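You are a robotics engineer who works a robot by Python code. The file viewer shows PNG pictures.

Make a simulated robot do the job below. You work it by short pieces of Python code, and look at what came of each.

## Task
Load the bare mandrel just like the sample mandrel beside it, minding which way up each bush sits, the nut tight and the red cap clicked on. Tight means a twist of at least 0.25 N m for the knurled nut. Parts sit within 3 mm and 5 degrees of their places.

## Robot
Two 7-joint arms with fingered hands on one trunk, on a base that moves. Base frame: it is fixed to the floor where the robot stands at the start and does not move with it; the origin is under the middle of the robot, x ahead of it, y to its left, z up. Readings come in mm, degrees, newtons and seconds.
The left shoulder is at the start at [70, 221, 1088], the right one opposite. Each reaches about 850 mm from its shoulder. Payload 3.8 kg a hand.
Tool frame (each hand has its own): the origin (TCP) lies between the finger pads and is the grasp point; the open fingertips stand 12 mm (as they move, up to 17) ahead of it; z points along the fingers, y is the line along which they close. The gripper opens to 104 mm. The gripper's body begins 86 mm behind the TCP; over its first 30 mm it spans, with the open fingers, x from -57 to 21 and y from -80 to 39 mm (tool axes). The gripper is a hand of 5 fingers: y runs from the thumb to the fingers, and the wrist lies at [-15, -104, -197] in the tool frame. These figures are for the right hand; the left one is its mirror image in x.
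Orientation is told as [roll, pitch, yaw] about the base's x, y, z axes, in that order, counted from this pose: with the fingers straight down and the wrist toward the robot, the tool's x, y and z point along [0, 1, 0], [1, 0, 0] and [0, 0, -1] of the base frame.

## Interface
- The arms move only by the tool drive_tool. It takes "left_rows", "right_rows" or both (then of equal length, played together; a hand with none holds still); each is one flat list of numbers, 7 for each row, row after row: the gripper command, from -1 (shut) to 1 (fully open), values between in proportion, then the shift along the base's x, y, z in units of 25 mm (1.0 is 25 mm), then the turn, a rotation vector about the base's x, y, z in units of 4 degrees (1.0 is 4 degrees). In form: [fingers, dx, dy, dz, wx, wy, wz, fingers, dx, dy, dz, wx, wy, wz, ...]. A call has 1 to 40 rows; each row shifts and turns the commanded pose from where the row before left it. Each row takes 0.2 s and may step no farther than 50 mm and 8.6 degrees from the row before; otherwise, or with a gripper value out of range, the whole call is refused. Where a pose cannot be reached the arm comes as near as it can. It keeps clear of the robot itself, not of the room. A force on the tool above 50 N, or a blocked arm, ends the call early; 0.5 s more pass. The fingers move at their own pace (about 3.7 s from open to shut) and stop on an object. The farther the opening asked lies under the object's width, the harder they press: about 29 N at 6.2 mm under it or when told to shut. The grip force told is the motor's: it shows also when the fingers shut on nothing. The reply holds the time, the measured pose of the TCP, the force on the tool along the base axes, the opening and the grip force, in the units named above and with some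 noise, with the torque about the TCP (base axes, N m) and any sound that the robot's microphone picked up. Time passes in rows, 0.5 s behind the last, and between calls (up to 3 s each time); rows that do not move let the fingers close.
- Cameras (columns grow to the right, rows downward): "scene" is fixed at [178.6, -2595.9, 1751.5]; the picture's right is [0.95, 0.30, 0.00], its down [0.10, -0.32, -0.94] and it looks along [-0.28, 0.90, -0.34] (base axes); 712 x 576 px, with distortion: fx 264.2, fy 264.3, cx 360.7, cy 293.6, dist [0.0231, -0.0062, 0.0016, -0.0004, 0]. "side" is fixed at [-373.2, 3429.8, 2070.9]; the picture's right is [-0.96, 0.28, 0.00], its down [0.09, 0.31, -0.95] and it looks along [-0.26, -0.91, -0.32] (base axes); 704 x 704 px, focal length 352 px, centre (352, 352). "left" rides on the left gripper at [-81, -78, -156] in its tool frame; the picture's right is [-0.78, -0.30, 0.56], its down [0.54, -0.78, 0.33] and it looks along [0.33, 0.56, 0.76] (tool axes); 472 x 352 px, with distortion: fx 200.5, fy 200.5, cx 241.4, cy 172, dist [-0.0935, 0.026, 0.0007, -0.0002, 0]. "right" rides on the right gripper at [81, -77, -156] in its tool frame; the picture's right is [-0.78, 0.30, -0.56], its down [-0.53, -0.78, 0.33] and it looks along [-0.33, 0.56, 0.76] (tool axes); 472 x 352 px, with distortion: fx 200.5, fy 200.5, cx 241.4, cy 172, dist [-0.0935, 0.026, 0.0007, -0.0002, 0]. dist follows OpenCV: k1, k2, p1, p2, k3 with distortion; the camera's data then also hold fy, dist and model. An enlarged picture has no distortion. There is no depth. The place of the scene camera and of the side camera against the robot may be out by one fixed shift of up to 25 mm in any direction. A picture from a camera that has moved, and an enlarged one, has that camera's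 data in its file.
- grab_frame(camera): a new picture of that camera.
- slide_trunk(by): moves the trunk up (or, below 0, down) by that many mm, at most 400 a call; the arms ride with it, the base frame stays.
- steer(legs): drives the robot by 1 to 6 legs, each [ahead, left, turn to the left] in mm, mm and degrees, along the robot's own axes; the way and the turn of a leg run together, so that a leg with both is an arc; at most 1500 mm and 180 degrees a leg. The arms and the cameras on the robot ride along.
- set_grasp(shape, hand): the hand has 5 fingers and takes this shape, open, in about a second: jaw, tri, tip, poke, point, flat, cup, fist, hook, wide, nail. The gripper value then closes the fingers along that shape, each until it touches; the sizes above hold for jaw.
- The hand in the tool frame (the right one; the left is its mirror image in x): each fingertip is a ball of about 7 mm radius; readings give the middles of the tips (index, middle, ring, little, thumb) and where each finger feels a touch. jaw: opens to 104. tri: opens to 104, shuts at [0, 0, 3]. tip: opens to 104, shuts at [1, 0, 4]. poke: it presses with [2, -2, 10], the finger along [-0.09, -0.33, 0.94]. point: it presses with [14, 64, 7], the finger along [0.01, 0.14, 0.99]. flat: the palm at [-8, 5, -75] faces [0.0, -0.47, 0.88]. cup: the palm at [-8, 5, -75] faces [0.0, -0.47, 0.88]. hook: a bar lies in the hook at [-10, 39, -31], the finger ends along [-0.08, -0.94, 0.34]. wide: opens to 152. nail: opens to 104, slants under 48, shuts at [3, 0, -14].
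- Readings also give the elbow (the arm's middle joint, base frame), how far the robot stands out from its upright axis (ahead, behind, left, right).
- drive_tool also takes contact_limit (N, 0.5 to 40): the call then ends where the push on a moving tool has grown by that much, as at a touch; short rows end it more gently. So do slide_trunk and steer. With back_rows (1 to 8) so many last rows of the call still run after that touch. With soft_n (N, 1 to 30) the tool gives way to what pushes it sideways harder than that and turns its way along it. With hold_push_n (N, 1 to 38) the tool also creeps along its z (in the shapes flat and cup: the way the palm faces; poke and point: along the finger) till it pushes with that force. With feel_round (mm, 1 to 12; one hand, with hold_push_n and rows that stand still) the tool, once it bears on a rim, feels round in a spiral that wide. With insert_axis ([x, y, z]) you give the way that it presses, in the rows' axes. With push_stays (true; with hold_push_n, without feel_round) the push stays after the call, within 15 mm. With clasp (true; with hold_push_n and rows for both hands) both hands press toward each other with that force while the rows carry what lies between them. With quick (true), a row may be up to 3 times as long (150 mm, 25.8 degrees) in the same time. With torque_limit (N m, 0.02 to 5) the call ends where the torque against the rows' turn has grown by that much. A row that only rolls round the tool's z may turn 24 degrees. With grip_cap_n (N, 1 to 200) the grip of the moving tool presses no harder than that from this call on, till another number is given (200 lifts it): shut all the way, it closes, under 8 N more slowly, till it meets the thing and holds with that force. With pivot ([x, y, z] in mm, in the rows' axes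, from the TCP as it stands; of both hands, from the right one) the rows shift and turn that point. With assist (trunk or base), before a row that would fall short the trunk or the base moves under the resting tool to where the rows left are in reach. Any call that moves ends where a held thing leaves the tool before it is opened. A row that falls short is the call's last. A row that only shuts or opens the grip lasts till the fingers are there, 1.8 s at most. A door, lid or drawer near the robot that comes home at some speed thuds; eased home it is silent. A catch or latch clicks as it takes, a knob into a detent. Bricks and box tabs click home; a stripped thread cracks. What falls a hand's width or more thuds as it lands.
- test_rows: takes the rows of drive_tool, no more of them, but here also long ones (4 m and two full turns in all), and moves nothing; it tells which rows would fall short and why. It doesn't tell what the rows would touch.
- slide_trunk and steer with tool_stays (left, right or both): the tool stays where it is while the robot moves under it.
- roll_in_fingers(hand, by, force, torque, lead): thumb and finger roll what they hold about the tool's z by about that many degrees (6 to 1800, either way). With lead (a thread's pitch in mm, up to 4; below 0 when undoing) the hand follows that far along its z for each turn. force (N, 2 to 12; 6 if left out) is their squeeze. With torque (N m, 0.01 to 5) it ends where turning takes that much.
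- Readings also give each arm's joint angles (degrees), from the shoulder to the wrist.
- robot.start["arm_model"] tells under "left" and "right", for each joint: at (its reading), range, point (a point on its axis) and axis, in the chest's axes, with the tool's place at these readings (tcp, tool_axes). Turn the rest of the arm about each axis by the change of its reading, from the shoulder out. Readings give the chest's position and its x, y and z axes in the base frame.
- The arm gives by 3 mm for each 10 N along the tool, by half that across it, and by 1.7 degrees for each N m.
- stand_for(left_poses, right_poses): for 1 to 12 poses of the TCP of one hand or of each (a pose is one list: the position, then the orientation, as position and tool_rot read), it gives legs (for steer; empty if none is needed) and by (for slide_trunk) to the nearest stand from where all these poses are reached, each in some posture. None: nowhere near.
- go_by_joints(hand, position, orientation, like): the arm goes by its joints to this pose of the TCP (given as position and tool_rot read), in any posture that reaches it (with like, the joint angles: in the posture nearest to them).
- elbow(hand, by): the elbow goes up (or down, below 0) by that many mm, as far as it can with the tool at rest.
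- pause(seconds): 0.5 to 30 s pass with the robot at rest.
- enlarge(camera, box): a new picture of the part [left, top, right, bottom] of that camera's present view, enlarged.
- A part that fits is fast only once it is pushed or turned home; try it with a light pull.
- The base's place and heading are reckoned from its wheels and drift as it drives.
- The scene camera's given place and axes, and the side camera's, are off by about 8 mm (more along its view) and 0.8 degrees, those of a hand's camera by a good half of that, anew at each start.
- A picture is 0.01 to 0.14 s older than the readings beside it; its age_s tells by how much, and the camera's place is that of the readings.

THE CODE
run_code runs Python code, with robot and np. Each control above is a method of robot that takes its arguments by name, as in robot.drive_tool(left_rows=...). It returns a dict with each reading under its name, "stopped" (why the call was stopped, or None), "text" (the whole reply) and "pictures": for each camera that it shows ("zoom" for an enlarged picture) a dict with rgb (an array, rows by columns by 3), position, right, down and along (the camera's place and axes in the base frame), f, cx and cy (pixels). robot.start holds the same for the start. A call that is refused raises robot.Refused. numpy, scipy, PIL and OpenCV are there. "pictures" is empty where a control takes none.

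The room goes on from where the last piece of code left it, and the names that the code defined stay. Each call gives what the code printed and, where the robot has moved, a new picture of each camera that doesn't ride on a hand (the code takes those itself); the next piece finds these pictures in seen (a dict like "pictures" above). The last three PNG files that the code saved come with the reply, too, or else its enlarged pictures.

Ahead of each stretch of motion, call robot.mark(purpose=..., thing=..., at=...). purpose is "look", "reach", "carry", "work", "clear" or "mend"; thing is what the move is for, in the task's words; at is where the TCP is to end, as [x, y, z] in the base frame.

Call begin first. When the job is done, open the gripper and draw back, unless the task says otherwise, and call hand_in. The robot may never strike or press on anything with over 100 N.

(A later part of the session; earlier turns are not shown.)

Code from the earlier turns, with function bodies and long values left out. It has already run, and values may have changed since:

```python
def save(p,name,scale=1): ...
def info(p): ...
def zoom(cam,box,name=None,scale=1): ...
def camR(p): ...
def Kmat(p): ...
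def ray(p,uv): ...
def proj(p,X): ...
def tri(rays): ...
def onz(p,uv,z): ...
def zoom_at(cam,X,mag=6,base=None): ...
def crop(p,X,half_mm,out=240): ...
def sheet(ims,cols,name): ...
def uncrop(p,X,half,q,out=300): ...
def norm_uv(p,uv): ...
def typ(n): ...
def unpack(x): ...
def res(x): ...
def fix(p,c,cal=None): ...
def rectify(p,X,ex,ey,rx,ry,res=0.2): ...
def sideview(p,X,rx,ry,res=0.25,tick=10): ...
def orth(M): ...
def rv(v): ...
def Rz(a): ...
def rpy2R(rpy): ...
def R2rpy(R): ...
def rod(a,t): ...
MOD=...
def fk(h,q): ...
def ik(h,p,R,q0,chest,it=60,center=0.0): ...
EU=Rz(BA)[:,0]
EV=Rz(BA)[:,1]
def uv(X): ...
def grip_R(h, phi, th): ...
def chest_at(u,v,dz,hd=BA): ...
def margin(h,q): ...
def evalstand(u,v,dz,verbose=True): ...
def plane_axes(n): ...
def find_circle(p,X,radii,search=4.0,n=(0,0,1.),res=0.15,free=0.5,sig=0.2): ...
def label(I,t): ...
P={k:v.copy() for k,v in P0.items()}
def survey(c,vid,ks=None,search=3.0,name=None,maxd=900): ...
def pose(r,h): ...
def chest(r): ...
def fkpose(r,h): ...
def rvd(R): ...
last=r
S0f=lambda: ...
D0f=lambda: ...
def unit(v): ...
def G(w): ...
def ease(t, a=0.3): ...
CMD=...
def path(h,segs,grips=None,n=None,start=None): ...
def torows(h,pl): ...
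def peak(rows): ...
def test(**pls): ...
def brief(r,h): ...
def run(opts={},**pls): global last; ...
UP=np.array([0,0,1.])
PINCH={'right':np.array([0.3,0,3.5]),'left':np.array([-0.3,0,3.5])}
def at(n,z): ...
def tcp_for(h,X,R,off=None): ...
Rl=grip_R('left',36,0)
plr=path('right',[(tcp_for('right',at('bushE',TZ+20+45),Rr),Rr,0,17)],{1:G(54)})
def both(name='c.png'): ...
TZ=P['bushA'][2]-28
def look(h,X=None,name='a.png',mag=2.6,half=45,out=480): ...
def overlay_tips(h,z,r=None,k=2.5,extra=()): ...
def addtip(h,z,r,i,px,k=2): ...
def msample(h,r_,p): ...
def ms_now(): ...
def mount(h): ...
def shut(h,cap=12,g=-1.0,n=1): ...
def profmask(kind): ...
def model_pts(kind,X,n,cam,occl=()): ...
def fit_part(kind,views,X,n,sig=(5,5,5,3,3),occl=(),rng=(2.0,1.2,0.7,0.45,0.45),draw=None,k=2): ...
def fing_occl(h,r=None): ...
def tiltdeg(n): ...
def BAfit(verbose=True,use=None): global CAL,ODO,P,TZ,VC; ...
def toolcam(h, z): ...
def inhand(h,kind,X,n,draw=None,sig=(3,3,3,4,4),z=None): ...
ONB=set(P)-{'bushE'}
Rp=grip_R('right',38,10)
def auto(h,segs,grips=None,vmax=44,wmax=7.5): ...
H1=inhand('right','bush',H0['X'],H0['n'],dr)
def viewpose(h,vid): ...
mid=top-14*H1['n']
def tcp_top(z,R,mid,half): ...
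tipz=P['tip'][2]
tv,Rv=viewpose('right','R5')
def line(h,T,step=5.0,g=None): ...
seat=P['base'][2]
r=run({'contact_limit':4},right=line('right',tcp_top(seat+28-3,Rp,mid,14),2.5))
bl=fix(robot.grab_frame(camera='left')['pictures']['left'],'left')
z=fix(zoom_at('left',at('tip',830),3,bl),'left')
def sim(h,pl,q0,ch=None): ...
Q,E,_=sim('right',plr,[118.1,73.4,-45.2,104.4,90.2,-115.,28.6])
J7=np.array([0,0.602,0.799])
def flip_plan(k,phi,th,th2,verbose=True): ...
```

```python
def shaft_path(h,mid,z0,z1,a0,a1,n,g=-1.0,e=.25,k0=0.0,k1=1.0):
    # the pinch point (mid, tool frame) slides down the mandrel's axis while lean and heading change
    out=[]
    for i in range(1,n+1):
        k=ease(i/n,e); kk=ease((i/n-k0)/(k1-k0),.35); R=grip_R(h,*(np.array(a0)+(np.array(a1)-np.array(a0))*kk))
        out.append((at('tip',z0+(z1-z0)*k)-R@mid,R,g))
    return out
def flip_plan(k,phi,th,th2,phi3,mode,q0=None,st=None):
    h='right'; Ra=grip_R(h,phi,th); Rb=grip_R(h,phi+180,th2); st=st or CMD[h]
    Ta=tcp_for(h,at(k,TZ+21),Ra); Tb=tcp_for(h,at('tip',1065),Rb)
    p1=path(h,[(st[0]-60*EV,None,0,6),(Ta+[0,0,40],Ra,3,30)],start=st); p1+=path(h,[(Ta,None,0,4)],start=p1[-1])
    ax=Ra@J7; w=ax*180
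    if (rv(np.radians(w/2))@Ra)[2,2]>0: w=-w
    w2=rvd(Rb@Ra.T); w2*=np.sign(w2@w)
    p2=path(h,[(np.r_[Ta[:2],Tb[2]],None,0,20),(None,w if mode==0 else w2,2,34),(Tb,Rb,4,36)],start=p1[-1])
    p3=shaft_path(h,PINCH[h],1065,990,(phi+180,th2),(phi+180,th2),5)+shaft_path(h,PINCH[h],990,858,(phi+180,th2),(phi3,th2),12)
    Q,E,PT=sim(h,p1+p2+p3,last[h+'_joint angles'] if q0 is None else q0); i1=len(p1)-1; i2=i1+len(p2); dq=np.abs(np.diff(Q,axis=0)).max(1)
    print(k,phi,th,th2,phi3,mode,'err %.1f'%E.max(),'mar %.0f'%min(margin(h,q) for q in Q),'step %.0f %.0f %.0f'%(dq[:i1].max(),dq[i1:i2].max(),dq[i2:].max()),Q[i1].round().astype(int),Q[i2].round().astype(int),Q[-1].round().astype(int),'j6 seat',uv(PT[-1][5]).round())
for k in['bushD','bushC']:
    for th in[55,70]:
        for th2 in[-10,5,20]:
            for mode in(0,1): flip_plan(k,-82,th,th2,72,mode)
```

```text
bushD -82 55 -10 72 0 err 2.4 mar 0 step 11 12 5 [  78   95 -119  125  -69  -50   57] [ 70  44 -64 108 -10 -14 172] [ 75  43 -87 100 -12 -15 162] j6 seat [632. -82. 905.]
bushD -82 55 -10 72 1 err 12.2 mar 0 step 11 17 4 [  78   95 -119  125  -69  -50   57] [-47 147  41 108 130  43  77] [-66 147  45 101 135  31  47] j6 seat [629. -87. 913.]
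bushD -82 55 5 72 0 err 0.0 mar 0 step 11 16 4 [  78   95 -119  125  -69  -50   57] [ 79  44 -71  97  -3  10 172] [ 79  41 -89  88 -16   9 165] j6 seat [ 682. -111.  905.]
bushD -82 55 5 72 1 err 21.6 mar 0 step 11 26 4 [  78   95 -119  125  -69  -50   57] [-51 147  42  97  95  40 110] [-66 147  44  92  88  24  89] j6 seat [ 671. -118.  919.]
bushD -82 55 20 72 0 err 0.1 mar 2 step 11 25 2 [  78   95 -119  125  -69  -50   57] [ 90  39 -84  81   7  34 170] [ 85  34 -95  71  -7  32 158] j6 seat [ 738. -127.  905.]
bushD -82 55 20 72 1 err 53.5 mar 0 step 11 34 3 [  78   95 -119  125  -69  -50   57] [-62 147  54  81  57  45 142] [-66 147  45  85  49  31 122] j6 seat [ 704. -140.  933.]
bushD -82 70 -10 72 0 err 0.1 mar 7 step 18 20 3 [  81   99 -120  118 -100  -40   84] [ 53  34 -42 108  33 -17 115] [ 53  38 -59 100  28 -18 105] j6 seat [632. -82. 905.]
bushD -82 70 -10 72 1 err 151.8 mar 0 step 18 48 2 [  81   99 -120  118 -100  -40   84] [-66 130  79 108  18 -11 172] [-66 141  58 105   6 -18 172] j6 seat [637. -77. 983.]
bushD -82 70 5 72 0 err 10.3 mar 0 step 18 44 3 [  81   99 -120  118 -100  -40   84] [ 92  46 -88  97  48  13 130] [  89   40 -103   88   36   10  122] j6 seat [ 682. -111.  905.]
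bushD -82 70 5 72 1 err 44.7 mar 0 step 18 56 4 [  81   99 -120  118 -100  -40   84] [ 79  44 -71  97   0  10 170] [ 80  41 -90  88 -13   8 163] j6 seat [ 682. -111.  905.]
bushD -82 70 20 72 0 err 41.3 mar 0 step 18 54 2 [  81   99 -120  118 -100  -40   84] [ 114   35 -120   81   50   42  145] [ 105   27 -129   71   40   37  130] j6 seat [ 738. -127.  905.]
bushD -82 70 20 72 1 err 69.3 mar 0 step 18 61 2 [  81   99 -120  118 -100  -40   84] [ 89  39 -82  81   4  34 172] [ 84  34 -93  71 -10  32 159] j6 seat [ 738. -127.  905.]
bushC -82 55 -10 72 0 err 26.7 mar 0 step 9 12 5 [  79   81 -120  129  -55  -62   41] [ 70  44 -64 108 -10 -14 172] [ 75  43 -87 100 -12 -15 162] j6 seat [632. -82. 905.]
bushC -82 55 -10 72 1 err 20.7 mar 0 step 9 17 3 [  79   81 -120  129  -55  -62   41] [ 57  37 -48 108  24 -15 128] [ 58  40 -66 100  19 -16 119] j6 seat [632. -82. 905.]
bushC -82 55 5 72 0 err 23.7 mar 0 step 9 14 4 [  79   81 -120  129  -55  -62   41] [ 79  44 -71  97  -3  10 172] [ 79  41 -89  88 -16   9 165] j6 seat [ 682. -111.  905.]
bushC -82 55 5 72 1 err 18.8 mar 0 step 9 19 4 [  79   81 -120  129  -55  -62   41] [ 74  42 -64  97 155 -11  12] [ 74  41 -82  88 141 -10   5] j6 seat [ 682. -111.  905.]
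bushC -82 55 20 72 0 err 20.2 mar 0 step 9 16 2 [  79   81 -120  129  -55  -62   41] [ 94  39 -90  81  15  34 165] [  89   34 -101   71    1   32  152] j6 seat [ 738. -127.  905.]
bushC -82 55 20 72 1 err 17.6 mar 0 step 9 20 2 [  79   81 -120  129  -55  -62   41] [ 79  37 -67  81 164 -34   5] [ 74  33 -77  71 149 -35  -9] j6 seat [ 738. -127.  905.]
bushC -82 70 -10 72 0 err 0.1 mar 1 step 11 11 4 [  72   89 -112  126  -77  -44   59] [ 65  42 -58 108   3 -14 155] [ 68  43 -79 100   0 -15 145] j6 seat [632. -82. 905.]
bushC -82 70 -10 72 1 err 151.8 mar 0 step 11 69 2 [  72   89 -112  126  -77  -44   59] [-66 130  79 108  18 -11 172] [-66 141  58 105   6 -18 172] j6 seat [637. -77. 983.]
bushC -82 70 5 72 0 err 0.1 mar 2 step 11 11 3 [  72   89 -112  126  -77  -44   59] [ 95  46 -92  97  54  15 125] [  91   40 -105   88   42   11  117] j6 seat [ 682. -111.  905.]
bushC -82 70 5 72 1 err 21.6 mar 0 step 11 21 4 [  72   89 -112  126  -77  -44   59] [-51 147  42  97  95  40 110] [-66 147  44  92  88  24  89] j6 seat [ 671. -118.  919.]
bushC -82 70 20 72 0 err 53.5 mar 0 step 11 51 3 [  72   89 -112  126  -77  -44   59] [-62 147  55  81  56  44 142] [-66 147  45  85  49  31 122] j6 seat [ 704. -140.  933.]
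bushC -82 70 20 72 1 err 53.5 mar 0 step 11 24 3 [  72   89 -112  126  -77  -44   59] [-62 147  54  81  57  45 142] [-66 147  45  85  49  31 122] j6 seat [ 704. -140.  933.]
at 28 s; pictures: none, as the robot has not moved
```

```python
def family(h,p,R,q0,q1s):
    ch=chest(last); out=[]; m=MOD[h]; lo,hi=m['lo'].copy(),m['hi'].copy(); q=np.array(q0,float)
    for a in q1s:
        m['lo'][2]=m['hi'][2]=a; q[2]=a
        try: qq,e,pts=ik(h,p,R,q,ch,80)
        finally: m['lo'][:]=lo; m['hi'][:]=hi
        if e<1: out.append((qq,pts)); q=qq.copy()
    return out
def fkw(h,q):
    t,R,pts,axs=fk(h,q); cp,cR=chest(last); return cR@t+cp,cR@R,pts@cR.T+cp,axs@cR.T
h='right'
for k in['bushC','bushD']:
  for th in[45,60]:
    Ra=grip_R(h,-78,th); Ta=tcp_for(h,at(k,TZ+21),Ra)
    for qa,pts in family(h,Ta,Ra,[11,76,-49,126,-48,-77,30],[-70,-45,-20]):
      for th2 in[-15,5]:
        Rb=grip_R(h,102,th2); Tb=tcp_for(h,at('tip',1065),Rb); w=Ra@J7*180
        if (rv(np.radians(w/2))@Ra)[2,2]>0: w=-w
        p2=path(h,[(np.r_[Ta[:2],Tb[2]],None,0,20),(None,w,2,34),(Tb,Rb,4,36)],start=(Ta,Ra,-1))
        p3=shaft_path(h,PINCH[h],1065,990,(102,th2),(102,th2),5)+shaft_path(h,PINCH[h],990,858,(102,th2),(72,th2),12)
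        Q,E,PT=sim(h,p2+p3,qa); dq=np.abs(np.diff(Q,axis=0)).max(1)
        print(k,th,th2,'err %.1f mar %.0f step %.0f %.0f minq6 %.0f'%(E.max(),min(margin(h,q) for q in Q),dq[:35].max(),dq[35:].max(),np.abs(Q[:,5]).min()),qa.round().astype(int),Q[35].round().astype(int),Q[-1].round().astype(int),'elb',uv(pts[3]).round(),uv(PT[-1][3]).round())
```

```text
bushC 45 -15 err 31.7 mar 0 step 11 5 minq6 11 [ 34  76 -70 131 -43 -66  28] [ 61  39 -56 110 -17 -20 172] [ 70  43 -82 102 -10 -23 157] elb [ 273. -429. 1003.] [ 429. -332.  968.]
bushC 45 5 err 30.3 mar 0 step 12 4 minq6 0 [ 34  76 -70 131 -43 -66  28] [ 72  42 -64  96  -5  11 172] [ 78  41 -88  88 -19   9 169] elb [ 273. -429. 1003.] [ 448. -325.  994.]
bushC 45 -15 err 31.7 mar 0 step 12 5 minq6 11 [ 11  72 -45 131 -45 -62  23] [ 61  39 -56 110 -17 -20 172] [ 70  43 -82 102 -10 -23 157] elb [ 245. -423.  978.] [ 429. -332.  968.]
bushC 45 5 err 30.4 mar 0 step 12 4 minq6 0 [ 11  72 -45 131 -45 -62  23] [ 75  43 -68  96  10  11 160] [ 81  41 -92  88  -5   8 156] elb [ 245. -423.  978.] [ 452. -326. 1003.]
bushC 45 -15 err 31.7 mar 0 step 7 4 minq6 21 [-10  57 -20 131 -47 -50  10] [ 32   0 -15 110  43 -34  70] [ 26  10 -22 102  35 -37  60] elb [ 190. -392.  925.] [ 326. -193.  815.]
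bushC 45 5 err 30.4 mar 0 step 9 4 minq6 39 [-10  57 -20 131 -47 -50  10] [ 43   9 -16  96  84 -43  46] [ 38  15 -24  88  75 -45  29] elb [ 190. -392.  925.] [ 377. -221.  844.]
bushC 60 -15 err 19.5 mar 0 step 9 4 minq6 10 [ 32  86 -70 130 -57 -49  43] [ 56  37 -50 110  -8 -19 159] [ 64  42 -75 102  -4 -22 147] elb [ 252. -442. 1049.] [ 420. -329.  949.]
bushC 60 5 err 13.9 mar 0 step 8 3 minq6 1 [ 32  86 -70 130 -57 -49  43] [ 84  45 -80  96  43  14 132] [  88   41 -101   88   28    9  128] elb [ 252. -442. 1049.] [ 460. -324. 1024.]
bushC 60 -15 err 19.5 mar 0 step 9 3 minq6 9 [  8  85 -45 130 -57 -47  41] [ 46  28 -38 110  14 -19 126] [ 49  37 -56 102  13 -23 117] elb [ 244. -441. 1043.] [ 391. -309.  900.]
bushC 60 5 err 13.9 mar 0 step 16 2 minq6 3 [  8  85 -45 130 -57 -47  41] [ 96  45 -95  96  65  20 117] [  94   39 -109   88   52   12  109] elb [ 244. -441. 1043.] [ 468. -319. 1045.]
bushC 60 -15 err 180.9 mar 0 step 21 2 minq6 15 [-15  81 -20 130 -58 -43  38] [-66 130  81 111  19 -18 172] [-66 141  58 107   7 -25 172] elb [ 225. -438. 1025.] [ 469. -320. 1124.]
bushC 60 5 err 83.8 mar 0 step 89 4 minq6 2 [-15  81 -20 130 -58 -43  38] [-66 139  61  96  85  32 109] [-66 147  44  92  88  24  89] elb [ 225. -438. 1025.] [ 484. -298. 1121.]
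bushD 45 -15 err 21.8 mar 0 step 10 5 minq6 11 [ 31  91 -70 129 -50 -59  47] [ 61  39 -56 110 -17 -20 172] [ 70  43 -82 102 -10 -23 157] elb [ 243. -445. 1073.] [ 429. -332.  968.]
bushD 45 5 err 14.7 mar 0 step 10 4 minq6 1 [ 31  91 -70 129 -50 -59  47] [ 74  42 -67  96   4  11 164] [ 80  41 -91  88 -10   8 161] elb [ 243. -445. 1073.] [ 451. -326. 1000.]
bushD 45 -15 err 21.8 mar 0 step 7 4 minq6 10 [  6  92 -45 129 -50 -59  47] [ 55  36 -49 110  -6 -19 156] [ 63  42 -73 102  -2 -22 144] elb [ 246. -445. 1075.] [ 417. -327.  945.]
bushD 45 5 err 14.7 mar 0 step 7 3 minq6 1 [  6  92 -45 129 -50 -59  47] [ 81  44 -76  96  32  12 141] [ 85  41 -98  88  17   9 137] elb [ 246. -445. 1075.] [ 457. -325. 1017.]
bushD 45 -15 err 21.9 mar 0 step 7 3 minq6 9 [-20  94 -20 129 -49 -61  49] [ 48  30 -41 110   9 -19 134] [ 52  38 -61 102   9 -23 124] elb [ 255. -444. 1082.] [ 398. -315.  911.]
bushD 45 5 err 14.7 mar 0 step 14 2 minq6 2 [-20  94 -20 129 -49 -61  49] [ 87  45 -83  96  49  15 128] [  89   40 -102   88   34   10  123] elb [ 255. -444. 1082.] [ 462. -323. 1028.]
bushD 60 -15 err 0.1 mar 2 step 9 3 minq6 9 [ 29  98 -70 124 -73 -47  67] [ 46  28 -38 110  15 -19 125] [ 48  36 -56 102  14 -23 116] elb [ 232. -445. 1106.] [ 390. -308.  898.]
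bushD 60 5 err 0.1 mar 4 step 26 3 minq6 1 [ 29  98 -70 124 -73 -47  67] [ 84  45 -80  96  43  14 132] [  88   41 -101   88   28    9  128] elb [ 232. -445. 1106.] [ 460. -324. 1024.]
bushD 60 -15 err 180.9 mar 0 step 24 2 minq6 15 [  1 101 -45 124 -71 -51  69] [-66 130  81 111  19 -18 172] [-66 141  58 107   7 -25 172] elb [ 254. -443. 1122.] [ 469. -320. 1124.]
bushD 60 5 err 70.8 mar 0 step 95 4 minq6 3 [  1 101 -45 124 -71 -51  69] [-66 139  61  96  85  32 109] [-66 147  44  92  88  24  89] elb [ 254. -443. 1122.] [ 484. -298. 1121.]
at 28 s; pictures: none, as the robot has not moved
```

```python
for k in['bushC','bushD']:
  for th in[40,55]:
    Ra=grip_R(h,-78,th); Ta=tcp_for(h,at(k,TZ+21+50),Ra)
    for qa,pts in family(h,Ta,Ra,[11,76,-49,126,-48,-77,30],[-115,-70,-30]):
      for th2 in[-30,-10,10]:
        Rb=grip_R(h,102,th2); Tb=tcp_for(h,at('tip',1075),Rb)
        fam=family(h,Tb,Rb,[40,10,-20,105,60,-40,60],[-15,-20,-25,-30,-35,-40,-50,-60,-70])
        qb=min(fam,key=lambda f:np.linalg.norm(f[0]-qa))[0]
        p2=[fkw(h,qa+(qb-qa)*i/30)[:2]+(-1,) for i in range(1,31)]
        p3=shaft_path(h,PINCH[h],1075,990,(102,th2),(102,th2),5)+shaft_path(h,PINCH[h],990,858,(102,th2),(72,th2),12)
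        Q,E,PT=sim(h,p2+p3,qa); dq=np.abs(np.diff(Q,axis=0)).max(1)
        print(k,th,th2,'err %.1f mar %.0f step %.0f %.0f minq6 %.0f'%(E.max(),min(margin(h,q) for q in Q),dq[:29].max(),dq[29:].max(),np.abs(Q[:,5]).min()),qa.round().astype(int),qb.round().astype(int),Q[29].round().astype(int),Q[-1].round().astype(int),'minz %.0f'%min(p[0][2] for p in p2))
```

```text
bushC 40 -30 err 0.0 mar 0 step 5 5 minq6 31 [  85   77 -115  138  -30  -78   29] [ 35  10 -30 116  -9 -34 124] [ 55  32 -52 116 -22 -41 165] [ 53  35 -66 108 -14 -43 148] minz 847
bushC 40 -10 err 0.0 mar 7 step 4 4 minq6 4 [  85   77 -115  138  -30  -78   29] [ 51  31 -40 108  32 -16 115] [ 57  37 -49 108  11 -13 143] [ 64  42 -74 100   8 -15 134] minz 823
bushC 40 10 err 0.0 mar 7 step 9 4 minq6 23 [  85   77 -115  138  -30  -78   29] [ 48  14 -20  92  96 -43  43] [ 61  33 -46  92 131 -24  28] [ 59  34 -58  83 114 -27  17] minz 801
bushC 40 -30 err 0.0 mar 7 step 3 4 minq6 19 [ 42  77 -70 138 -33 -74  21] [ 27  -7 -20 116   4 -33  93] [ 33   6 -27 116  -5 -33 116] [ 28  17 -36 108  -6 -38 108] minz 839
bushC 40 -10 err 0.0 mar 7 step 3 4 minq6 5 [ 42  77 -70 138 -33 -74  21] [ 44  22 -30 108  46 -22  91] [ 45  25 -33 108  43 -20  97] [ 45  33 -48 100  38 -22  87] minz 813
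bushC 40 10 err 0.0 mar 7 step 5 5 minq6 38 [ 42  77 -70 138 -33 -74  21] [ 46   9 -15  92  90 -48  43] [ 50  19 -26  92 102 -38  41] [ 45  23 -34  83  91 -42  23] minz 793
bushC 40 -30 err 0.0 mar 7 step 3 4 minq6 19 [  4  67 -30 138 -36 -66   9] [ 24 -17 -15 116  12 -35  75] [ 25 -13 -17 116   9 -34  82] [ 17  -3 -20 108   3 -38  75] minz 823
bushC 40 -10 err 0.0 mar 7 step 3 5 minq6 27 [  4  67 -30 138 -36 -66   9] [ 35   3 -15 108  53 -36  66] [ 35   1 -14 108  52 -38  64] [ 28  11 -22 100  46 -39  51] minz 804
bushC 40 10 err 0.0 mar 7 step 4 4 minq6 54 [  4  67 -30 138 -36 -66   9] [ 46   9 -15  92  90 -48  43] [ 45   2  -8  92  83 -54  42] [ 38   8 -16  83  74 -56  20] minz 769
bushC 55 -30 err 0.0 mar 0 step 5 5 minq6 31 [  84   90 -115  139  -43  -53   34] [ 40  17 -35 116 -14 -35 136] [ 61  35 -59 116 -24 -43 172] [ 53  35 -66 108 -14 -43 148] minz 850
bushC 55 -10 err 0.0 mar 6 step 5 5 minq6 4 [  84   90 -115  139  -43  -53   34] [ 51  31 -40 108  32 -16 115] [ 60  38 -52 108   4 -13 152] [ 67  43 -78 100   2 -15 143] minz 831
bushC 55 10 err 0.1 mar 7 step 15 4 minq6 12 [  84   90 -115  139  -43  -53   34] [ 50  19 -25  92 101 -38  42] [ 65  36 -51  92 140 -21  22] [ 63  36 -65  83 123 -24  13] minz 808
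bushC 55 -30 err 0.0 mar 6 step 3 4 minq6 20 [ 39  90 -70 139 -43 -53  34] [ 31   2 -25 116  -3 -33 109] [ 37  13 -32 116 -11 -34 128] [ 33  23 -43 108  -9 -39 120] minz 843
bushC 55 -10 err 0.0 mar 6 step 3 3 minq6 4 [ 39  90 -70 139 -43 -53  34] [ 47  27 -35 108  40 -18 102] [ 50  30 -39 108  34 -16 112] [ 51  38 -58 100  30 -18 102] minz 821
bushC 55 10 err 0.0 mar 7 step 7 5 minq6 30 [ 39  90 -70 139 -43 -53  34] [ 46   9 -15  92  90 -48  43] [ 54  25 -33  92 112 -32  38] [ 50  28 -42  83  98 -36  22] minz 809
bushC 55 -30 err 0.0 mar 6 step 3 4 minq6 19 [ -1  90 -30 139 -43 -53  34] [ 27  -7 -20 116   4 -33  93] [ 29  -3 -22 116   1 -33 100] [ 22   8 -28 108  -2 -38  93] minz 828
bushC 55 -10 err 0.0 mar 6 step 3 5 minq6 9 [ -1  90 -30 139 -43 -53  34] [ 40  17 -25 108  50 -26  82] [ 41  17 -25 108  50 -26  82] [ 37  26 -37 100  44 -28  71] minz 806
bushC 55 10 err 0.0 mar 7 step 5 4 minq6 44 [ -1  90 -30 139 -43 -53  34] [ 46   9 -15  92  90 -48  43] [ 47  12 -18  92  94 -44  43] [ 42  17 -26  83  84 -48  22] minz 777
bushD 40 -30 err 0.0 mar 0 step 8 5 minq6 31 [  85   96 -115  137  -38  -60   35] [ 44  22 -40 116 -17 -37 146] [ 61  35 -58 116 -24 -43 172] [ 53  35 -66 108 -14 -43 148] minz 850
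bushD 40 -10 err 0.0 mar 8 step 5 5 minq6 4 [  85   96 -115  137  -38  -60   35] [ 51  31 -40 108  32 -16 115] [ 60  39 -52 108   2 -13 154] [ 68  43 -79 100   1 -15 145] minz 827
bushD 40 10 err 0.1 mar 9 step 12 4 minq6 16 [  85   96 -115  137  -38  -60   35] [ 50  19 -25  92 101 -38  42] [ 65  35 -50  92 139 -22  22] [ 63  36 -64  83 122 -24  13] minz 800
bushD 40 -30 err 0.0 mar 8 step 3 4 minq6 22 [ 39  95 -70 137 -38 -62  39] [ 35  10 -30 116  -9 -34 124] [ 40  17 -35 116 -14 -35 136] [ 37  26 -47 108 -10 -40 126] minz 830
bushD 40 -10 err 0.0 mar 8 step 3 3 minq6 4 [ 39  95 -70 137 -38 -62  39] [ 47  27 -35 108  40 -18 102] [ 50  30 -39 108  34 -16 112] [ 52  38 -58 100  29 -18 103] minz 804
bushD 40 10 err 0.0 mar 9 step 6 5 minq6 32 [ 39  95 -70 137 -38 -62  39] [ 46   9 -15  92  90 -48  43] [ 53  24 -32  92 110 -33  39] [ 49  27 -41  83  97 -37  22] minz 788
bushD 40 -30 err 0.0 mar 8 step 4 4 minq6 19 [ -4 101 -30 137 -37 -66  45] [ 31   2 -25 116  -3 -33 109] [ 31   1 -24 116  -2 -33 107] [ 25  12 -32 108  -4 -38 100] minz 803
bushD 40 -10 err 0.0 mar 8 step 3 5 minq6 8 [ -4 101 -30 137 -37 -66  45] [ 44  22 -30 108  46 -22  91] [ 41  18 -26 108  50 -25  84] [ 37  27 -38 100  44 -27  72] minz 778
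bushD 40 10 err 0.0 mar 9 step 4 4 minq6 47 [ -4 101 -30 137 -37 -66  45] [ 46   9 -15  92  90 -48  43] [ 47   9 -15  92  91 -47  43] [ 41  15 -23  83  81 -50  22] minz 748
bushD 55 -30 err 0.0 mar 0 step 9 5 minq6 31 [  85  105 -115  133  -58  -37   50] [ 53  30 -50 116 -22 -40 162] [ 61  35 -58 116 -24 -43 172] [ 53  35 -66 108 -14 -43 148] minz 851
bushD 55 -10 err 0.0 mar 0 step 5 6 minq6 4 [  85  105 -115  133  -58  -37   50] [ 58  38 -50 108   8 -13 147] [ 65  41 -58 108 -12 -13 172] [ 75  43 -87 100 -11 -15 161] minz 843
bushD 55 10 err 0.0 mar 12 step 15 3 minq6 4 [  85  105 -115  133  -58  -37   50] [ 50  19 -25  92 101 -38  42] [ 119   37 -125   92   77   37  122] [ 110   29 -135   83   70   29  107] minz 833
bushD 55 -30 err 0.0 mar 11 step 3 4 minq6 24 [ 35 105 -70 133 -59 -47  58] [ 40  17 -35 116 -14 -35 136] [ 44  22 -40 116 -17 -37 146] [ 43  30 -54 108 -12 -41 135] minz 835
bushD 55 -10 err 0.0 mar 12 step 3 4 minq6 4 [ 35 105 -70 133 -59 -47  58] [ 58  38 -50 108   8 -13 147] [ 56  36 -48 108  14 -13 139] [ 62  42 -71 100  12 -15 129] minz 822
bushD 55 10 err 0.0 mar 12 step 9 4 minq6 27 [ 35 105 -70 133 -59 -47  58] [ 46   9 -15  92  90 -48  43] [ 55  27 -35  92 115 -30  37] [ 51  29 -45  83 101 -35  21] minz 803
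bushD 55 -30 err 0.0 mar 11 step 8 4 minq6 19 [-17 124 -30 133 -53 -67  75] [ 40  17 -35 116 -14 -35 136] [ 34   8 -29 116  -7 -34 120] [ 30  19 -38 108  -7 -39 112] minz 804
bushD 55 -10 err 0.0 mar 12 step 11 4 minq6 6 [-17 124 -30 133 -53 -67  75] [ 51  31 -40 108  32 -16 115] [ 45  24 -32 108  45 -21  95] [ 43  32 -47 100  39 -23  84] minz 772
bushD 55 10 err 30.1 mar 0 step 62 4 minq6 1 [-17 124 -30 133 -53 -67  75] [ 46   9 -15  92  90 -48  43] [-64 141  60  92  73  34 123] [-66 147  44  90  72  26 103] minz 725
at 28 s; pictures: none, as the robot has not moved
```

```python
def hand_spheres(h,w=45):
    S=[];N=[]
    def chain(nm,pts,k=3):
        for a,b in zip(pts[:-1],pts[1:]):
            for t in np.linspace(0,1,k+1): S.append(np.array(a)*(1-t)+np.array(b)*t); N.append(nm)
    y=w/2
    chain('index',[(1,y+7,4,7),(2,y+15,-14,9),(5,y*.6+30,-40,10),(10,27,-80,13)]); chain('thumb',[(0,-y-7,3,7.5),(1,-y-18,-14,10),(3,-y*.6-36,-42,13),(3,-40,-85,20)])
    chain('curl',[(-9,-3,-50,8),(-9,5,-30,9),(-10,30,-35,10),(-28,28,-38,10),(-26,3,-36,9),(-42,0,-45,9),(-47,20,-45,10),(-46,18,-85,12),(-40,-40,-115,17)])
    chain('palm',[(-17,10,-95,28),(-17,-35,-110,35)]); chain('wrist',[(-15,-104,-197,47),(-15,-66,-147,47)]); S.append(np.array([86,-85,-168,25.])); N.append('cam')
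    S=np.array(S,float)
    if h=='left': S[:,0]*=-1
    return S,N
def body(h,p,R,q,w=45):
    S,N=hand_spheres(h,w); C=S[:,:3]@R.T+p; r=list(S[:,3]); C=list(C); N=list(N)
    _,_,pts,axs=fkw(h,q)
    for t in(-30,0,30): C.append(pts[5]+t*axs[5]); r.append(32); N.append('j6')
    for t in np.linspace(0,1,8): C.append(pts[3]*(1-t)+pts[5]*t); r.append(65 if t==0 else 32); N.append('forearm')
    return np.array(C),np.array(r),N
PR={'bush':20,'brass':13.5,'black':13.5,'blue':19,'nut':19.5,'cap':9.5}
STACK=[P['base'][2]+28]
def dists(C,skip=()):
    U=np.c_[C@EU,C@EV,C[:,2]]; D={}
    def box(lo,hi): d=np.maximum(np.array(lo)-U,U-np.array(hi)); return np.linalg.norm(np.maximum(d,0),axis=1)+np.minimum(d.max(1),0)
    def cyl(X,r,top): d=np.c_[np.linalg.norm(C[:,:2]-X[:2],axis=1)-r,C[:,2]-top]; return np.linalg.norm(np.maximum(d,0),axis=1)+np.minimum(d.max(1),0)
    D['bench']=box([575,-500,700],[1250,690,TZ]); D['bench2']=box([520,-2000,700],[1250,-515,830])
    for n in('tip','scap'):
        u=uv(P[n]); D['plate_'+n]=box([u[0]-50,u[1]-50,700],[u[0]+50,u[1]+50,TZ+25])
    D['shaft']=cyl(P['tip'],7.5,P['tip'][2]); D['stack']=cyl(P['tip'],20,STACK[-1]); D['sample']=cyl(P['scap'],22,1058)
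    for n in ONB:
        if typ(n) in PR and n not in skip: D[n]=cyl(P[n],PR[typ(n)],P[n][2]+(3 if n=='cap' else 0))
    return D
def check(h,pl,w=45,skip=(),q0=None,lim=25):
    Q,E,_=sim(h,pl,last[h+'_joint angles'] if q0 is None else q0); best={}
    o='left' if h=='right' else 'right'; Co,ro,No=body(o,CMD[o][0],CMD[o][1],last[o+'_joint angles'])
    for i,((p,R,g),q) in enumerate(zip(pl,Q)):
        C,r,N=body(h,p,R,q,w); D=dists(C,skip); D['other']=(np.linalg.norm(C[:,None]-Co[None],axis=2)-ro).min(1)
        for k,d in D.items():
            j=(d-r).argmin()
            if k not in best or d[j]-r[j]<best[k][0]: best[k]=(round(float(d[j]-r[j]),1),N[j],i+1)
    print(h,len(pl),'rows; ik err %.1f margin %.0f qstep %.0f min|q6| %.0f'%(E.max(),min(margin(h,q) for q in Q),np.abs(np.diff(Q,axis=0)).max() if len(Q)>1 else 0,np.abs(Q[:,5]).min()),'end',Q[-1].round(),{k:v for k,v in best.items() if v[0]<lim or k=='other'})
    return Q
def jpath(h,segs,grips=None,n=None,extra=(),start=None,q0=None):
    """segs: (joint angles, first row, last row); extra: (shift, first row, last row) laid on top"""
    p0,R0_,g=start or CMD[h]; q=ik(h,p0,R0_,last[h+'_joint angles'] if q0 is None else q0,chest(last))[0]; qs=q.copy(); L=[]
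    for qq,a,b in segs: L.append((qq-q,a,b)); q=qq
    n=n or int(np.ceil(max([s[2] for s in segs]+[s[2] for s in extra]))); out=[]
    for i in range(1,n+1):
        p,R,_,_=fkw(h,qs+sum(d*ease((i-a)/(b-a),.25) for d,a,b in L)); p=p+sum((np.array(d)*ease((i-a)/(b-a),.45) for d,a,b in extra),np.zeros(3))
        if grips and i in grips: g=grips[i]
        out.append((p,R,g))
    return out
h='right'; Ra=grip_R(h,-78,42); Tpre=tcp_for(h,at('bushC',TZ+21+30),Ra)
back=np.array(-65*unit(np.r_[CMD[h][1][:2,2],0])+[0,0,25])
for q3 in(-40,-70,-100):
    qa=family(h,Tpre,Ra,[11,76,-49,126,-48,-77,30],[q3])[0][0]
    pl=jpath(h,[(qa,5,30)],{1:G(52)},extra=[(back,3,9),(-back,12,30)]); print(qa.round(),peak(torows(h,pl))); Q=check(h,pl,52)
    print(np.array([uv(p[0]) for p in pl])[::3].round().tolist())
```

```text
[ 10.  71. -40. 136. -39. -65.  17.] (np.float64(25.11049419001666), np.float64(7.171037453887733))
right 30 rows; ik err 0.0 margin 8 qstep 8 min|q6| 31 end [  74.   77. -107.  136.  -35.  -75.   30.] {'bench': (-48.7, 'thumb', 18), 'plate_tip': (22.7, 'thumb', 1), 'shaft': (12.5, 'curl', 3), 'stack': (5.5, 'thumb', 1), 'bushC': (-25.2, 'thumb', 23), 'cap': (-17.3, 'index', 19), 'black2': (5.8, 'index', 23), 'other': (195.1, 'thumb', 1)}
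[[769.0, 90.0, 836.0], [770.0, 88.0, 837.0], [777.0, 37.0, 852.0], [763.0, -2.0, 822.0], [741.0, -55.0, 774.0], [723.0, -114.0, 744.0], [704.0, -168.0, 734.0], [682.0, -211.0, 750.0], [659.0, -237.0, 791.0], [644.0, -243.0, 827.0]]
[ 38.  77. -70. 136. -37. -71.  24.] (np.float64(27.933185381925608), np.float64(6.485122362724279))
right 30 rows; ik err 0.0 margin 8 qstep 8 min|q6| 32 end [  78.   77. -111.  136.  -35.  -75.   31.] {'bench': (-47.1, 'thumb', 20), 'plate_tip': (22.7, 'thumb', 1), 'shaft': (12.5, 'curl', 3), 'stack': (5.5, 'thumb', 1), 'bushC': (-24.5, 'thumb', 23), 'cap': (-9.7, 'index', 18), 'black2': (-0.7, 'curl', 19), 'other': (195.1, 'thumb', 1)}
[[769.0, 90.0, 836.0], [770.0, 88.0, 837.0], [777.0, 36.0, 852.0], [766.0, -13.0, 820.0], [745.0, -77.0, 772.0], [726.0, -139.0, 745.0], [706.0, -187.0, 738.0], [685.0, -220.0, 755.0], [660.0, -239.0, 795.0], [644.0, -243.0, 827.0]]
[  67.   77. -100.  136.  -35.  -74.   29.] (np.float64(29.61621557274977), np.float64(7.031206883997669))
right 30 rows; ik err 0.0 margin 8 qstep 7 min|q6| 32 end [  81.   77. -114.  136.  -35.  -76.   31.] {'bench': (-44.4, 'thumb', 18), 'plate_tip': (22.7, 'thumb', 1), 'shaft': (12.5, 'curl', 3), 'stack': (5.5, 'thumb', 1), 'bushC': (-27.4, 'thumb', 22), 'cap': (-11.2, 'thumb', 14), 'black2': (-6.6, 'index', 22), 'other': (195.1, 'thumb', 1)}
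[[769.0, 90.0, 836.0], [770.0, 88.0, 837.0], [777.0, 36.0, 852.0], [768.0, -19.0, 820.0], [749.0, -91.0, 774.0], [731.0, -156.0, 751.0], [712.0, -201.0, 748.0], [689.0, -227.0, 764.0], [663.0, -240.0, 799.0], [644.0, -243.0, 828.0]]
at 28 s; pictures: none, as the robot has not moved
```

```python
p0=CMD[h][0]
reach1=auto(h,[(p0+back,None,3,9),(p0+back+[0,0,45],None,5,14),(Tpre+[0,0,50],Ra,5,26,.25),(Tpre,None,19,28)],{1:G(52)})
Q=check(h,reach1,52)
def flip_path(st,q0,Rb,Tb,lift=70):
    ch=chest(last); qa=ik(h,st[0],st[1],q0,ch)[0]
    fam=family(h,Tb,Rb,[40,10,-20,105,60,-40,60],[-15,-20,-25,-30,-35,-40,-50]); qb=min(fam,key=lambda f:np.linalg.norm(f[0]-qa))[0]
    return jpath(h,[(qb,2,34)],extra=[([0,0,lift],0,9),([0,0,-lift],25,36)],start=st,q0=qa)
Ta=tcp_for(h,at('bushC',TZ+21),Ra); down=path(h,[(Ta,None,0,4,.5)],start=reach1[-1]); Q=check(h,down,52,q0=Q[-1]); qa=Q[-1]
for th2 in(-30,-22):
    Rb=grip_R(h,102,th2); fp=flip_path(down[-1],qa,Rb,tcp_for(h,at('tip',1075),Rb)); Q=check(h,fp,25,skip=['bushC'],q0=qa)
    p3=shaft_path(h,PINCH[h],1075,990,(102,th2),(102,th2),5)+shaft_path(h,PINCH[h],990,858,(102,th2),(75,th2),12); Q=check(h,p3,25,skip=['bushC'],q0=Q[-1])
print(np.array([uv(p[0]) for p in fp])[::3].round().tolist())
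test(right=reach1[2::2]+down[-1:]+fp[1::2]+p3[4::3])
```

```text
right 30 rows; ik err 0.1 margin 3 qstep 10 min|q6| 32 end [  92.   75. -125.  136.  -34.  -77.   34.] {'plate_tip': (22.7, 'thumb', 1), 'shaft': (12.5, 'curl', 3), 'stack': (5.5, 'thumb', 1), 'bushC': (19.1, 'index', 30), 'other': (195.1, 'thumb', 1)}
right 4 rows; ik err 0.0 margin 9 qstep 2 min|q6| 77 end [  88.   71. -127.  131.  -36.  -79.   38.] {'bench': (13.2, 'index', 4), 'bushC': (5.5, 'thumb', 3), 'other': (434.6, 'palm', 4)}
right 36 rows; ik err 0.1 margin 0 qstep 6 min|q6| 43 end [ 61.  35. -59. 116. -24. -43. 172.] {'bench': (13.9, 'index', 1), 'shaft': (10.6, 'index', 23), 'other': (198.2, 'thumb', 24)}
right 17 rows; ik err 0.0 margin 0 qstep 5 min|q6| 31 end [ 50.  35. -64. 107. -19. -41. 152.] {'plate_tip': (14.2, 'curl', 17), 'shaft': (4.5, 'thumb', 2), 'stack': (9.3, 'thumb', 17), 'other': (183.2, 'thumb', 17)}
right 36 rows; ik err 0.1 margin 5 qstep 6 min|q6| 30 end [ 56.  35. -51. 114. -15. -30. 164.] {'bench': (13.9, 'index', 1), 'shaft': (6.5, 'curl', 25), 'other': (193.4, 'thumb', 25)}
right 17 rows; ik err 0.0 margin 4 qstep 5 min|q6| 20 end [ 56.  39. -69. 105. -14. -30. 152.] {'plate_tip': (14.7, 'curl', 17), 'shaft': (4.5, 'thumb', 2), 'stack': (9.3, 'thumb', 17), 'other': (185.4, 'thumb', 17)}
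[[643.0, -243.0, 801.0], [644.0, -241.0, 828.0], [658.0, -213.0, 863.0], [683.0, -149.0, 867.0], [702.0, -72.0, 877.0], [713.0, 2.0, 901.0], [719.0, 65.0, 940.0], [726.0, 110.0, 993.0], [736.0, 128.0, 1053.0], [752.0, 117.0, 1101.0], [765.0, 95.0, 1098.0], [768.0, 90.0, 1077.0]]
right 38 peak [85.  16.7]
every row is in reach
right fingertips at the last pose, as now bent (base frame): [[764.0, -206.0, 857.0], [706.0, -238.0, 864.0], [696.0, -244.0, 850.0], [691.0, -250.0, 840.0], [736.0, -180.0, 857.0]]
at 28 s; pictures: scene, side
```

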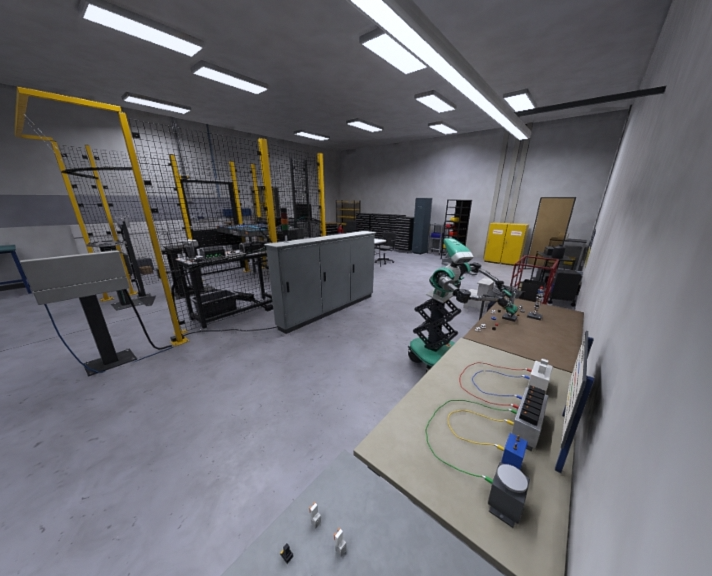

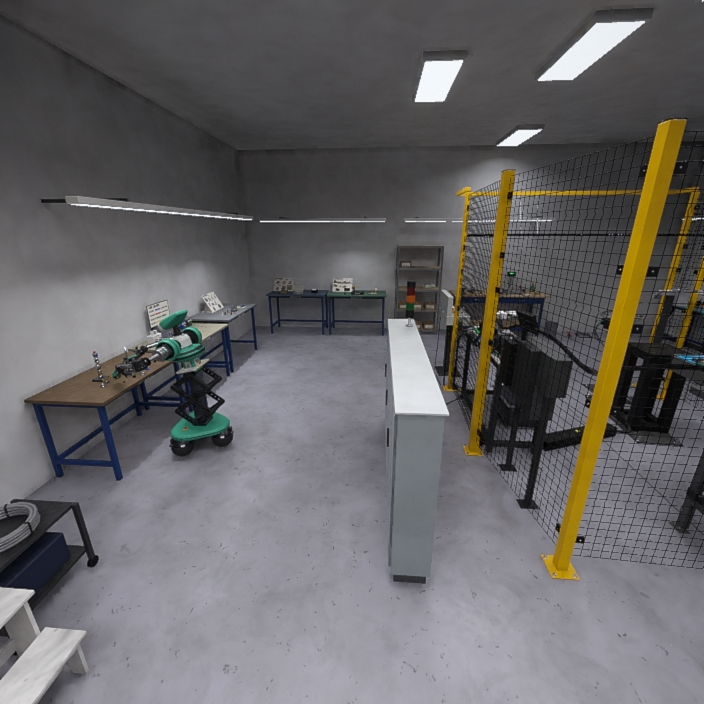

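```python
def clear_path(h,w,dist=55,rise=22,wait=3):
    p,R,_=CMD[h]; T=p-dist*unit(np.r_[R[:2,2],0])
    return path(h,[(T,None,wait,wait+5,.5),(T+[0,0,rise],None,wait+1,wait+5,.5)],{1:G(w)})
pl=clear_path('right',52); check('right',pl,52)
robot.mark(purpose='clear',thing='first bush',at=pl[-1][0].tolist())
r=run(right=pl)
p0=CMD['right'][0]
reach1=auto('right',[(p0+[0,0,35],None,0,8),(Tpre+[0,0,35],Ra,0,21,.25),(Tpre,None,14,22)]); check('right',reach1,52)
Tl=tcp_for('left',at('brass2',TZ+12),Rl); n=len(reach1)
pl=path('left',[(Tl,None,n-7,n,.5)]); check('left',pl,48)
robot.mark(purpose='reach',thing='first brass spacer (left hand); the right hand goes on to the second bush',at=Tl.tolist())
r=run(right=reach1,left=pl); ms_now()
def vis(): return [k for k in P if k in ONB and k not in('scap','base')]
survey('left','L3',ks=vis(),name='a.png'); both()
```

```text
right 8 rows; ik err 0.0 margin 53 qstep 5 min|q6| 32 end [ 90.  43. -87.  91.  84. -33.  49.] {'plate_tip': (22.7, 'thumb', 1), 'shaft': (12.5, 'curl', 3), 'stack': (5.5, 'thumb', 1), 'other': (195.1, 'thumb', 1)}
r t 31.1 pos [ 738.8 -249.2  855.9] err [ 0.53  1.73 -2.1 ] [ 0.   0.  -0.1] F [-0.3, 0.3, -0.1] M [0.02, 0.0, 0.04] w 52.1 0.1 tips [-0.1, 33.0, 4.4] [0.0, -34.2, 3.8]
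   q [88.8, 42.6, -86.3, 90.8, 82.9, -33.9, 48.9] elbow [ 458. -332. 1033.] chestz 1097.3   {"right joints allow a turn about the tool's z of": [120.0, -90.0]}
right 23 rows; ik err 0.0 margin 4 qstep 10 min|q6| 34 end [  91.   75. -125.  136.  -34.  -77.   34.] {'bushC': (19.1, 'index', 23), 'other': (251.6, 'thumb', 1)}
left 23 rows; ik err 0.0 margin 29 qstep 1 min|q6| 23 end [ 68.  81. -78. 112.  84. -23.  41.] {'bench': (4.7, 'thumb', 23), 'brass2': (10.2, 'thumb', 23), 'other': (250.8, 'index', 17)}
r t 36.1 pos [ 510.1 -460.   829. ] err [ 0.43  0.53 -1.45] [0.28 0.11 0.2 ] F [-1.5, 0.1, 0.0] M [0.04, 0.01, 0.02] w 52.1 0.2 tips [-0.1, 33.0, 4.4] [0.0, -34.2, 3.8]
   q [90.2, 75.0, -124.0, 135.5, -33.7, -77.0, 33.7] elbow [ 320. -432. 1053.] chestz 1097.5   {"left joints allow a turn about the tool's z of": [0.0, -160.0], "right joints allow a turn about the tool's z of": [200.0, -180.0]}
l t 36.1 pos [747.3  23.9 792.2] err [-0.11  0.36 -0.89] [ 0.08 -0.35 -0.2 ] F [0.8, -0.4, 0.4] M [0.07, 0.01, -0.02] w 48.4 0.0 tips [0.3, 31.1, 3.8] [0.1, -31.6, 3.0]
   q [67.3, 80.6, -77.1, 111.9, 84.8, -22.8, 39.7] elbow [ 309.  573. 1051.] chestz 1097.5   {"left joints allow a turn about the tool's z of": [0.0, -160.0], "right joints allow a turn about the tool's z of": [200.0, -180.0]}
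at 36 s; pictures: scene, side, a.png, c.png
```

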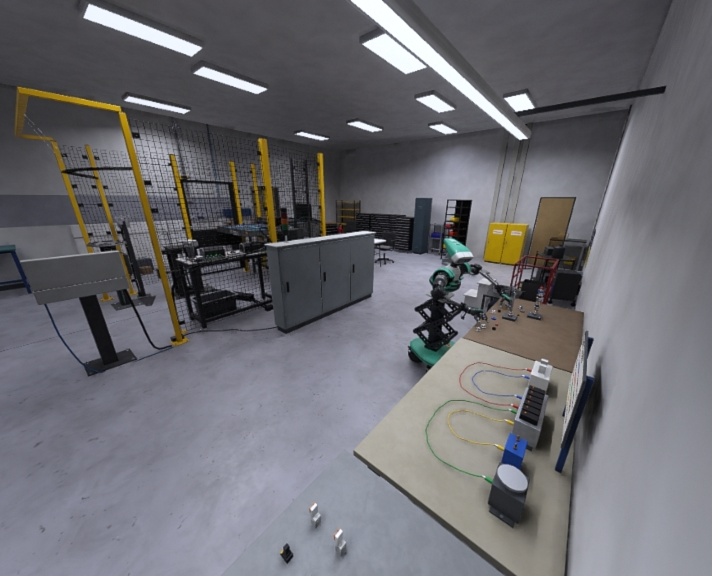

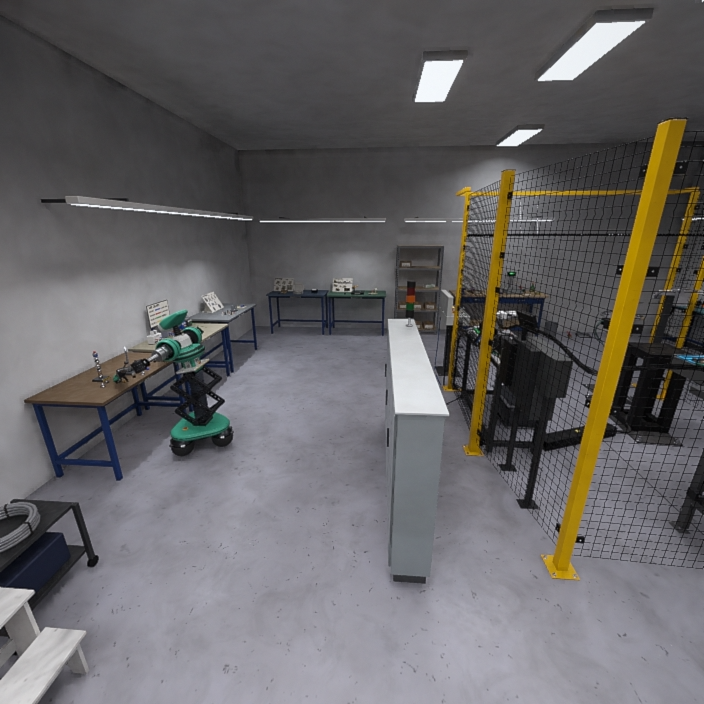

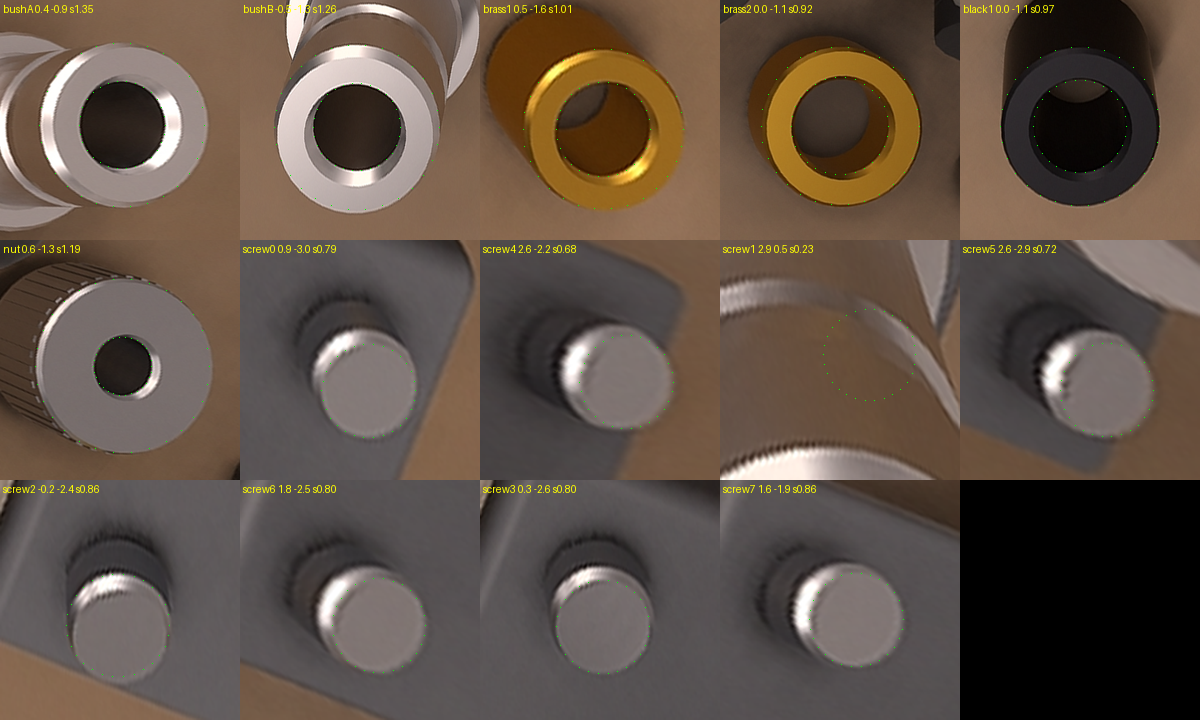

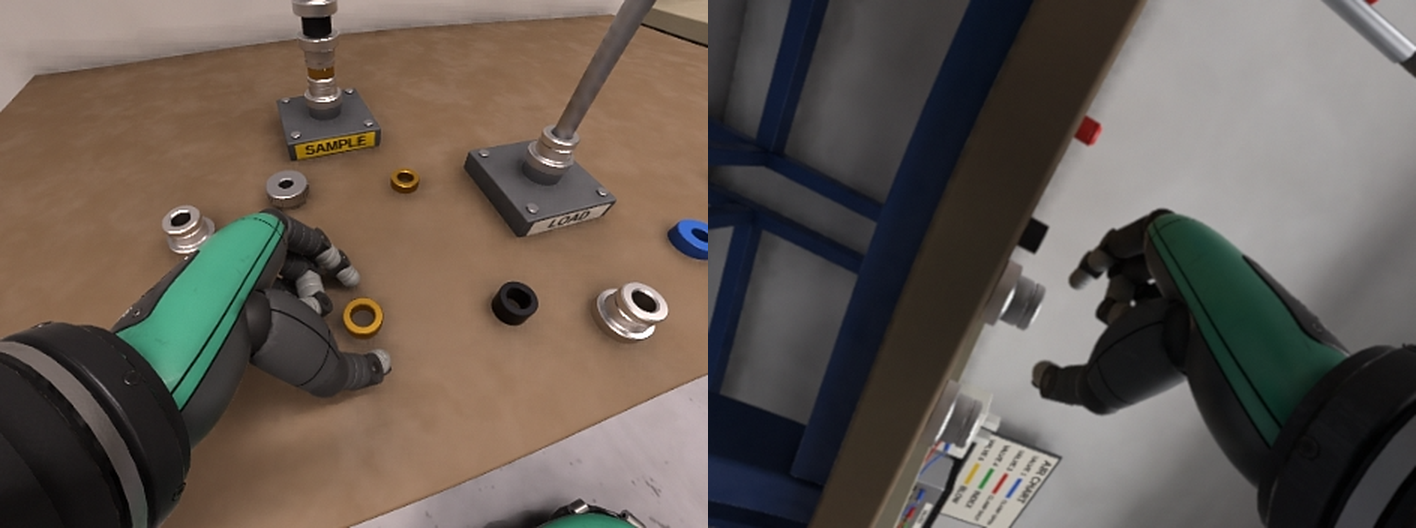

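```python
br=fix(robot.grab_frame(camera='right')['pictures']['right'],'right'); dr=[]
for k in['bushC','black2']:
    z=fix(zoom_at('right',P[k]-[0,0,10],4,br),'right'); f=fit_part(typ(k),[z],P[k],UP,sig=(2,2,2,.2,.2),draw=dr); print(k,f['X']-P[k],f['sd'],f['rms'])
def seen_at(h,k,draw=None):
    # place of a part that still stands on the bench, in the frame of the commanded pose
    t,R,_=CMD[h]; f=inhand(h,typ(k),R.T@(P[k]-t),R.T@UP,draw,sig=(1.5,1.5,1.5,.2,.2)); X=t+R@f['X']; print('  ',k,'offset',X-P[k]); return X
X=seen_at('left','brass2',dr)
PINCH={'right':np.array([0.7,-0.3,3.6]),'left':np.array([-0.4,-0.3,3.5])}
T=tcp_for('left',np.r_[X[:2],TZ+5],Rl)
p,R,g=CMD['left']; pl=[(np.r_[T[:2],z],R,g) for z in np.arange(p[2]-1,T[2]-.1,-1.0)]
r=run({'contact_limit':2.5},left=pl); X2=seen_at('left','brass2',dr); sheet(dr,4,'a.png')
```

```text
bushC [ 0.37 -1.19  2.48] [0.32 0.34 0.04 0.13 0.13] 0.11973176462905775
black2 [ 1.59 -1.89  1.77] [0.79 0.54 0.04 0.16 0.16] 0.142081495819216
in hand [0.88 0.75 6.64] phi 36.00 side 0.05 rms 0.16
   brass2 offset [ 0.37 -1.1  -1.05]
l t 37.4 pos [748.6  23.  792.6] err [0.51 0.6  6.51] [ 0.11 -0.26 -0.2 ] F [-0.7, 0.0, 0.9] M [0.02, -0.01, -0.01] w 47.5 0.2 tips [0.3, 31.1, 3.8] [0.1, -31.6, 3.0]
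   q [67.2, 80.2, -77.1, 111.6, 84.8, -22.9, 39.6] elbow [ 310.  571. 1052.] chestz 1097.5 STOP stopped in row 4 (left hand): the force on the tool changed by as much as was asked; the commanded pose now lies on the row's line, as far along as the tool got {'left_touch': [None, None, None, None, [5.1, -33.9, 11.2]], "left joints allow a turn about the tool's z of": [0.0, -160.0], 'stopped in row 4 (left hand)': "the force on the tool changed by as much as was asked; the commanded pose now lies on the row's line, as far along as the tool got"}
in hand [-0.03 -0.76  4.24] phi 36.02 side 0.07 rms 0.18
   brass2 offset [-0.11 -1.06 -5.59]
at 37 s; pictures: scene, side, a.png
```

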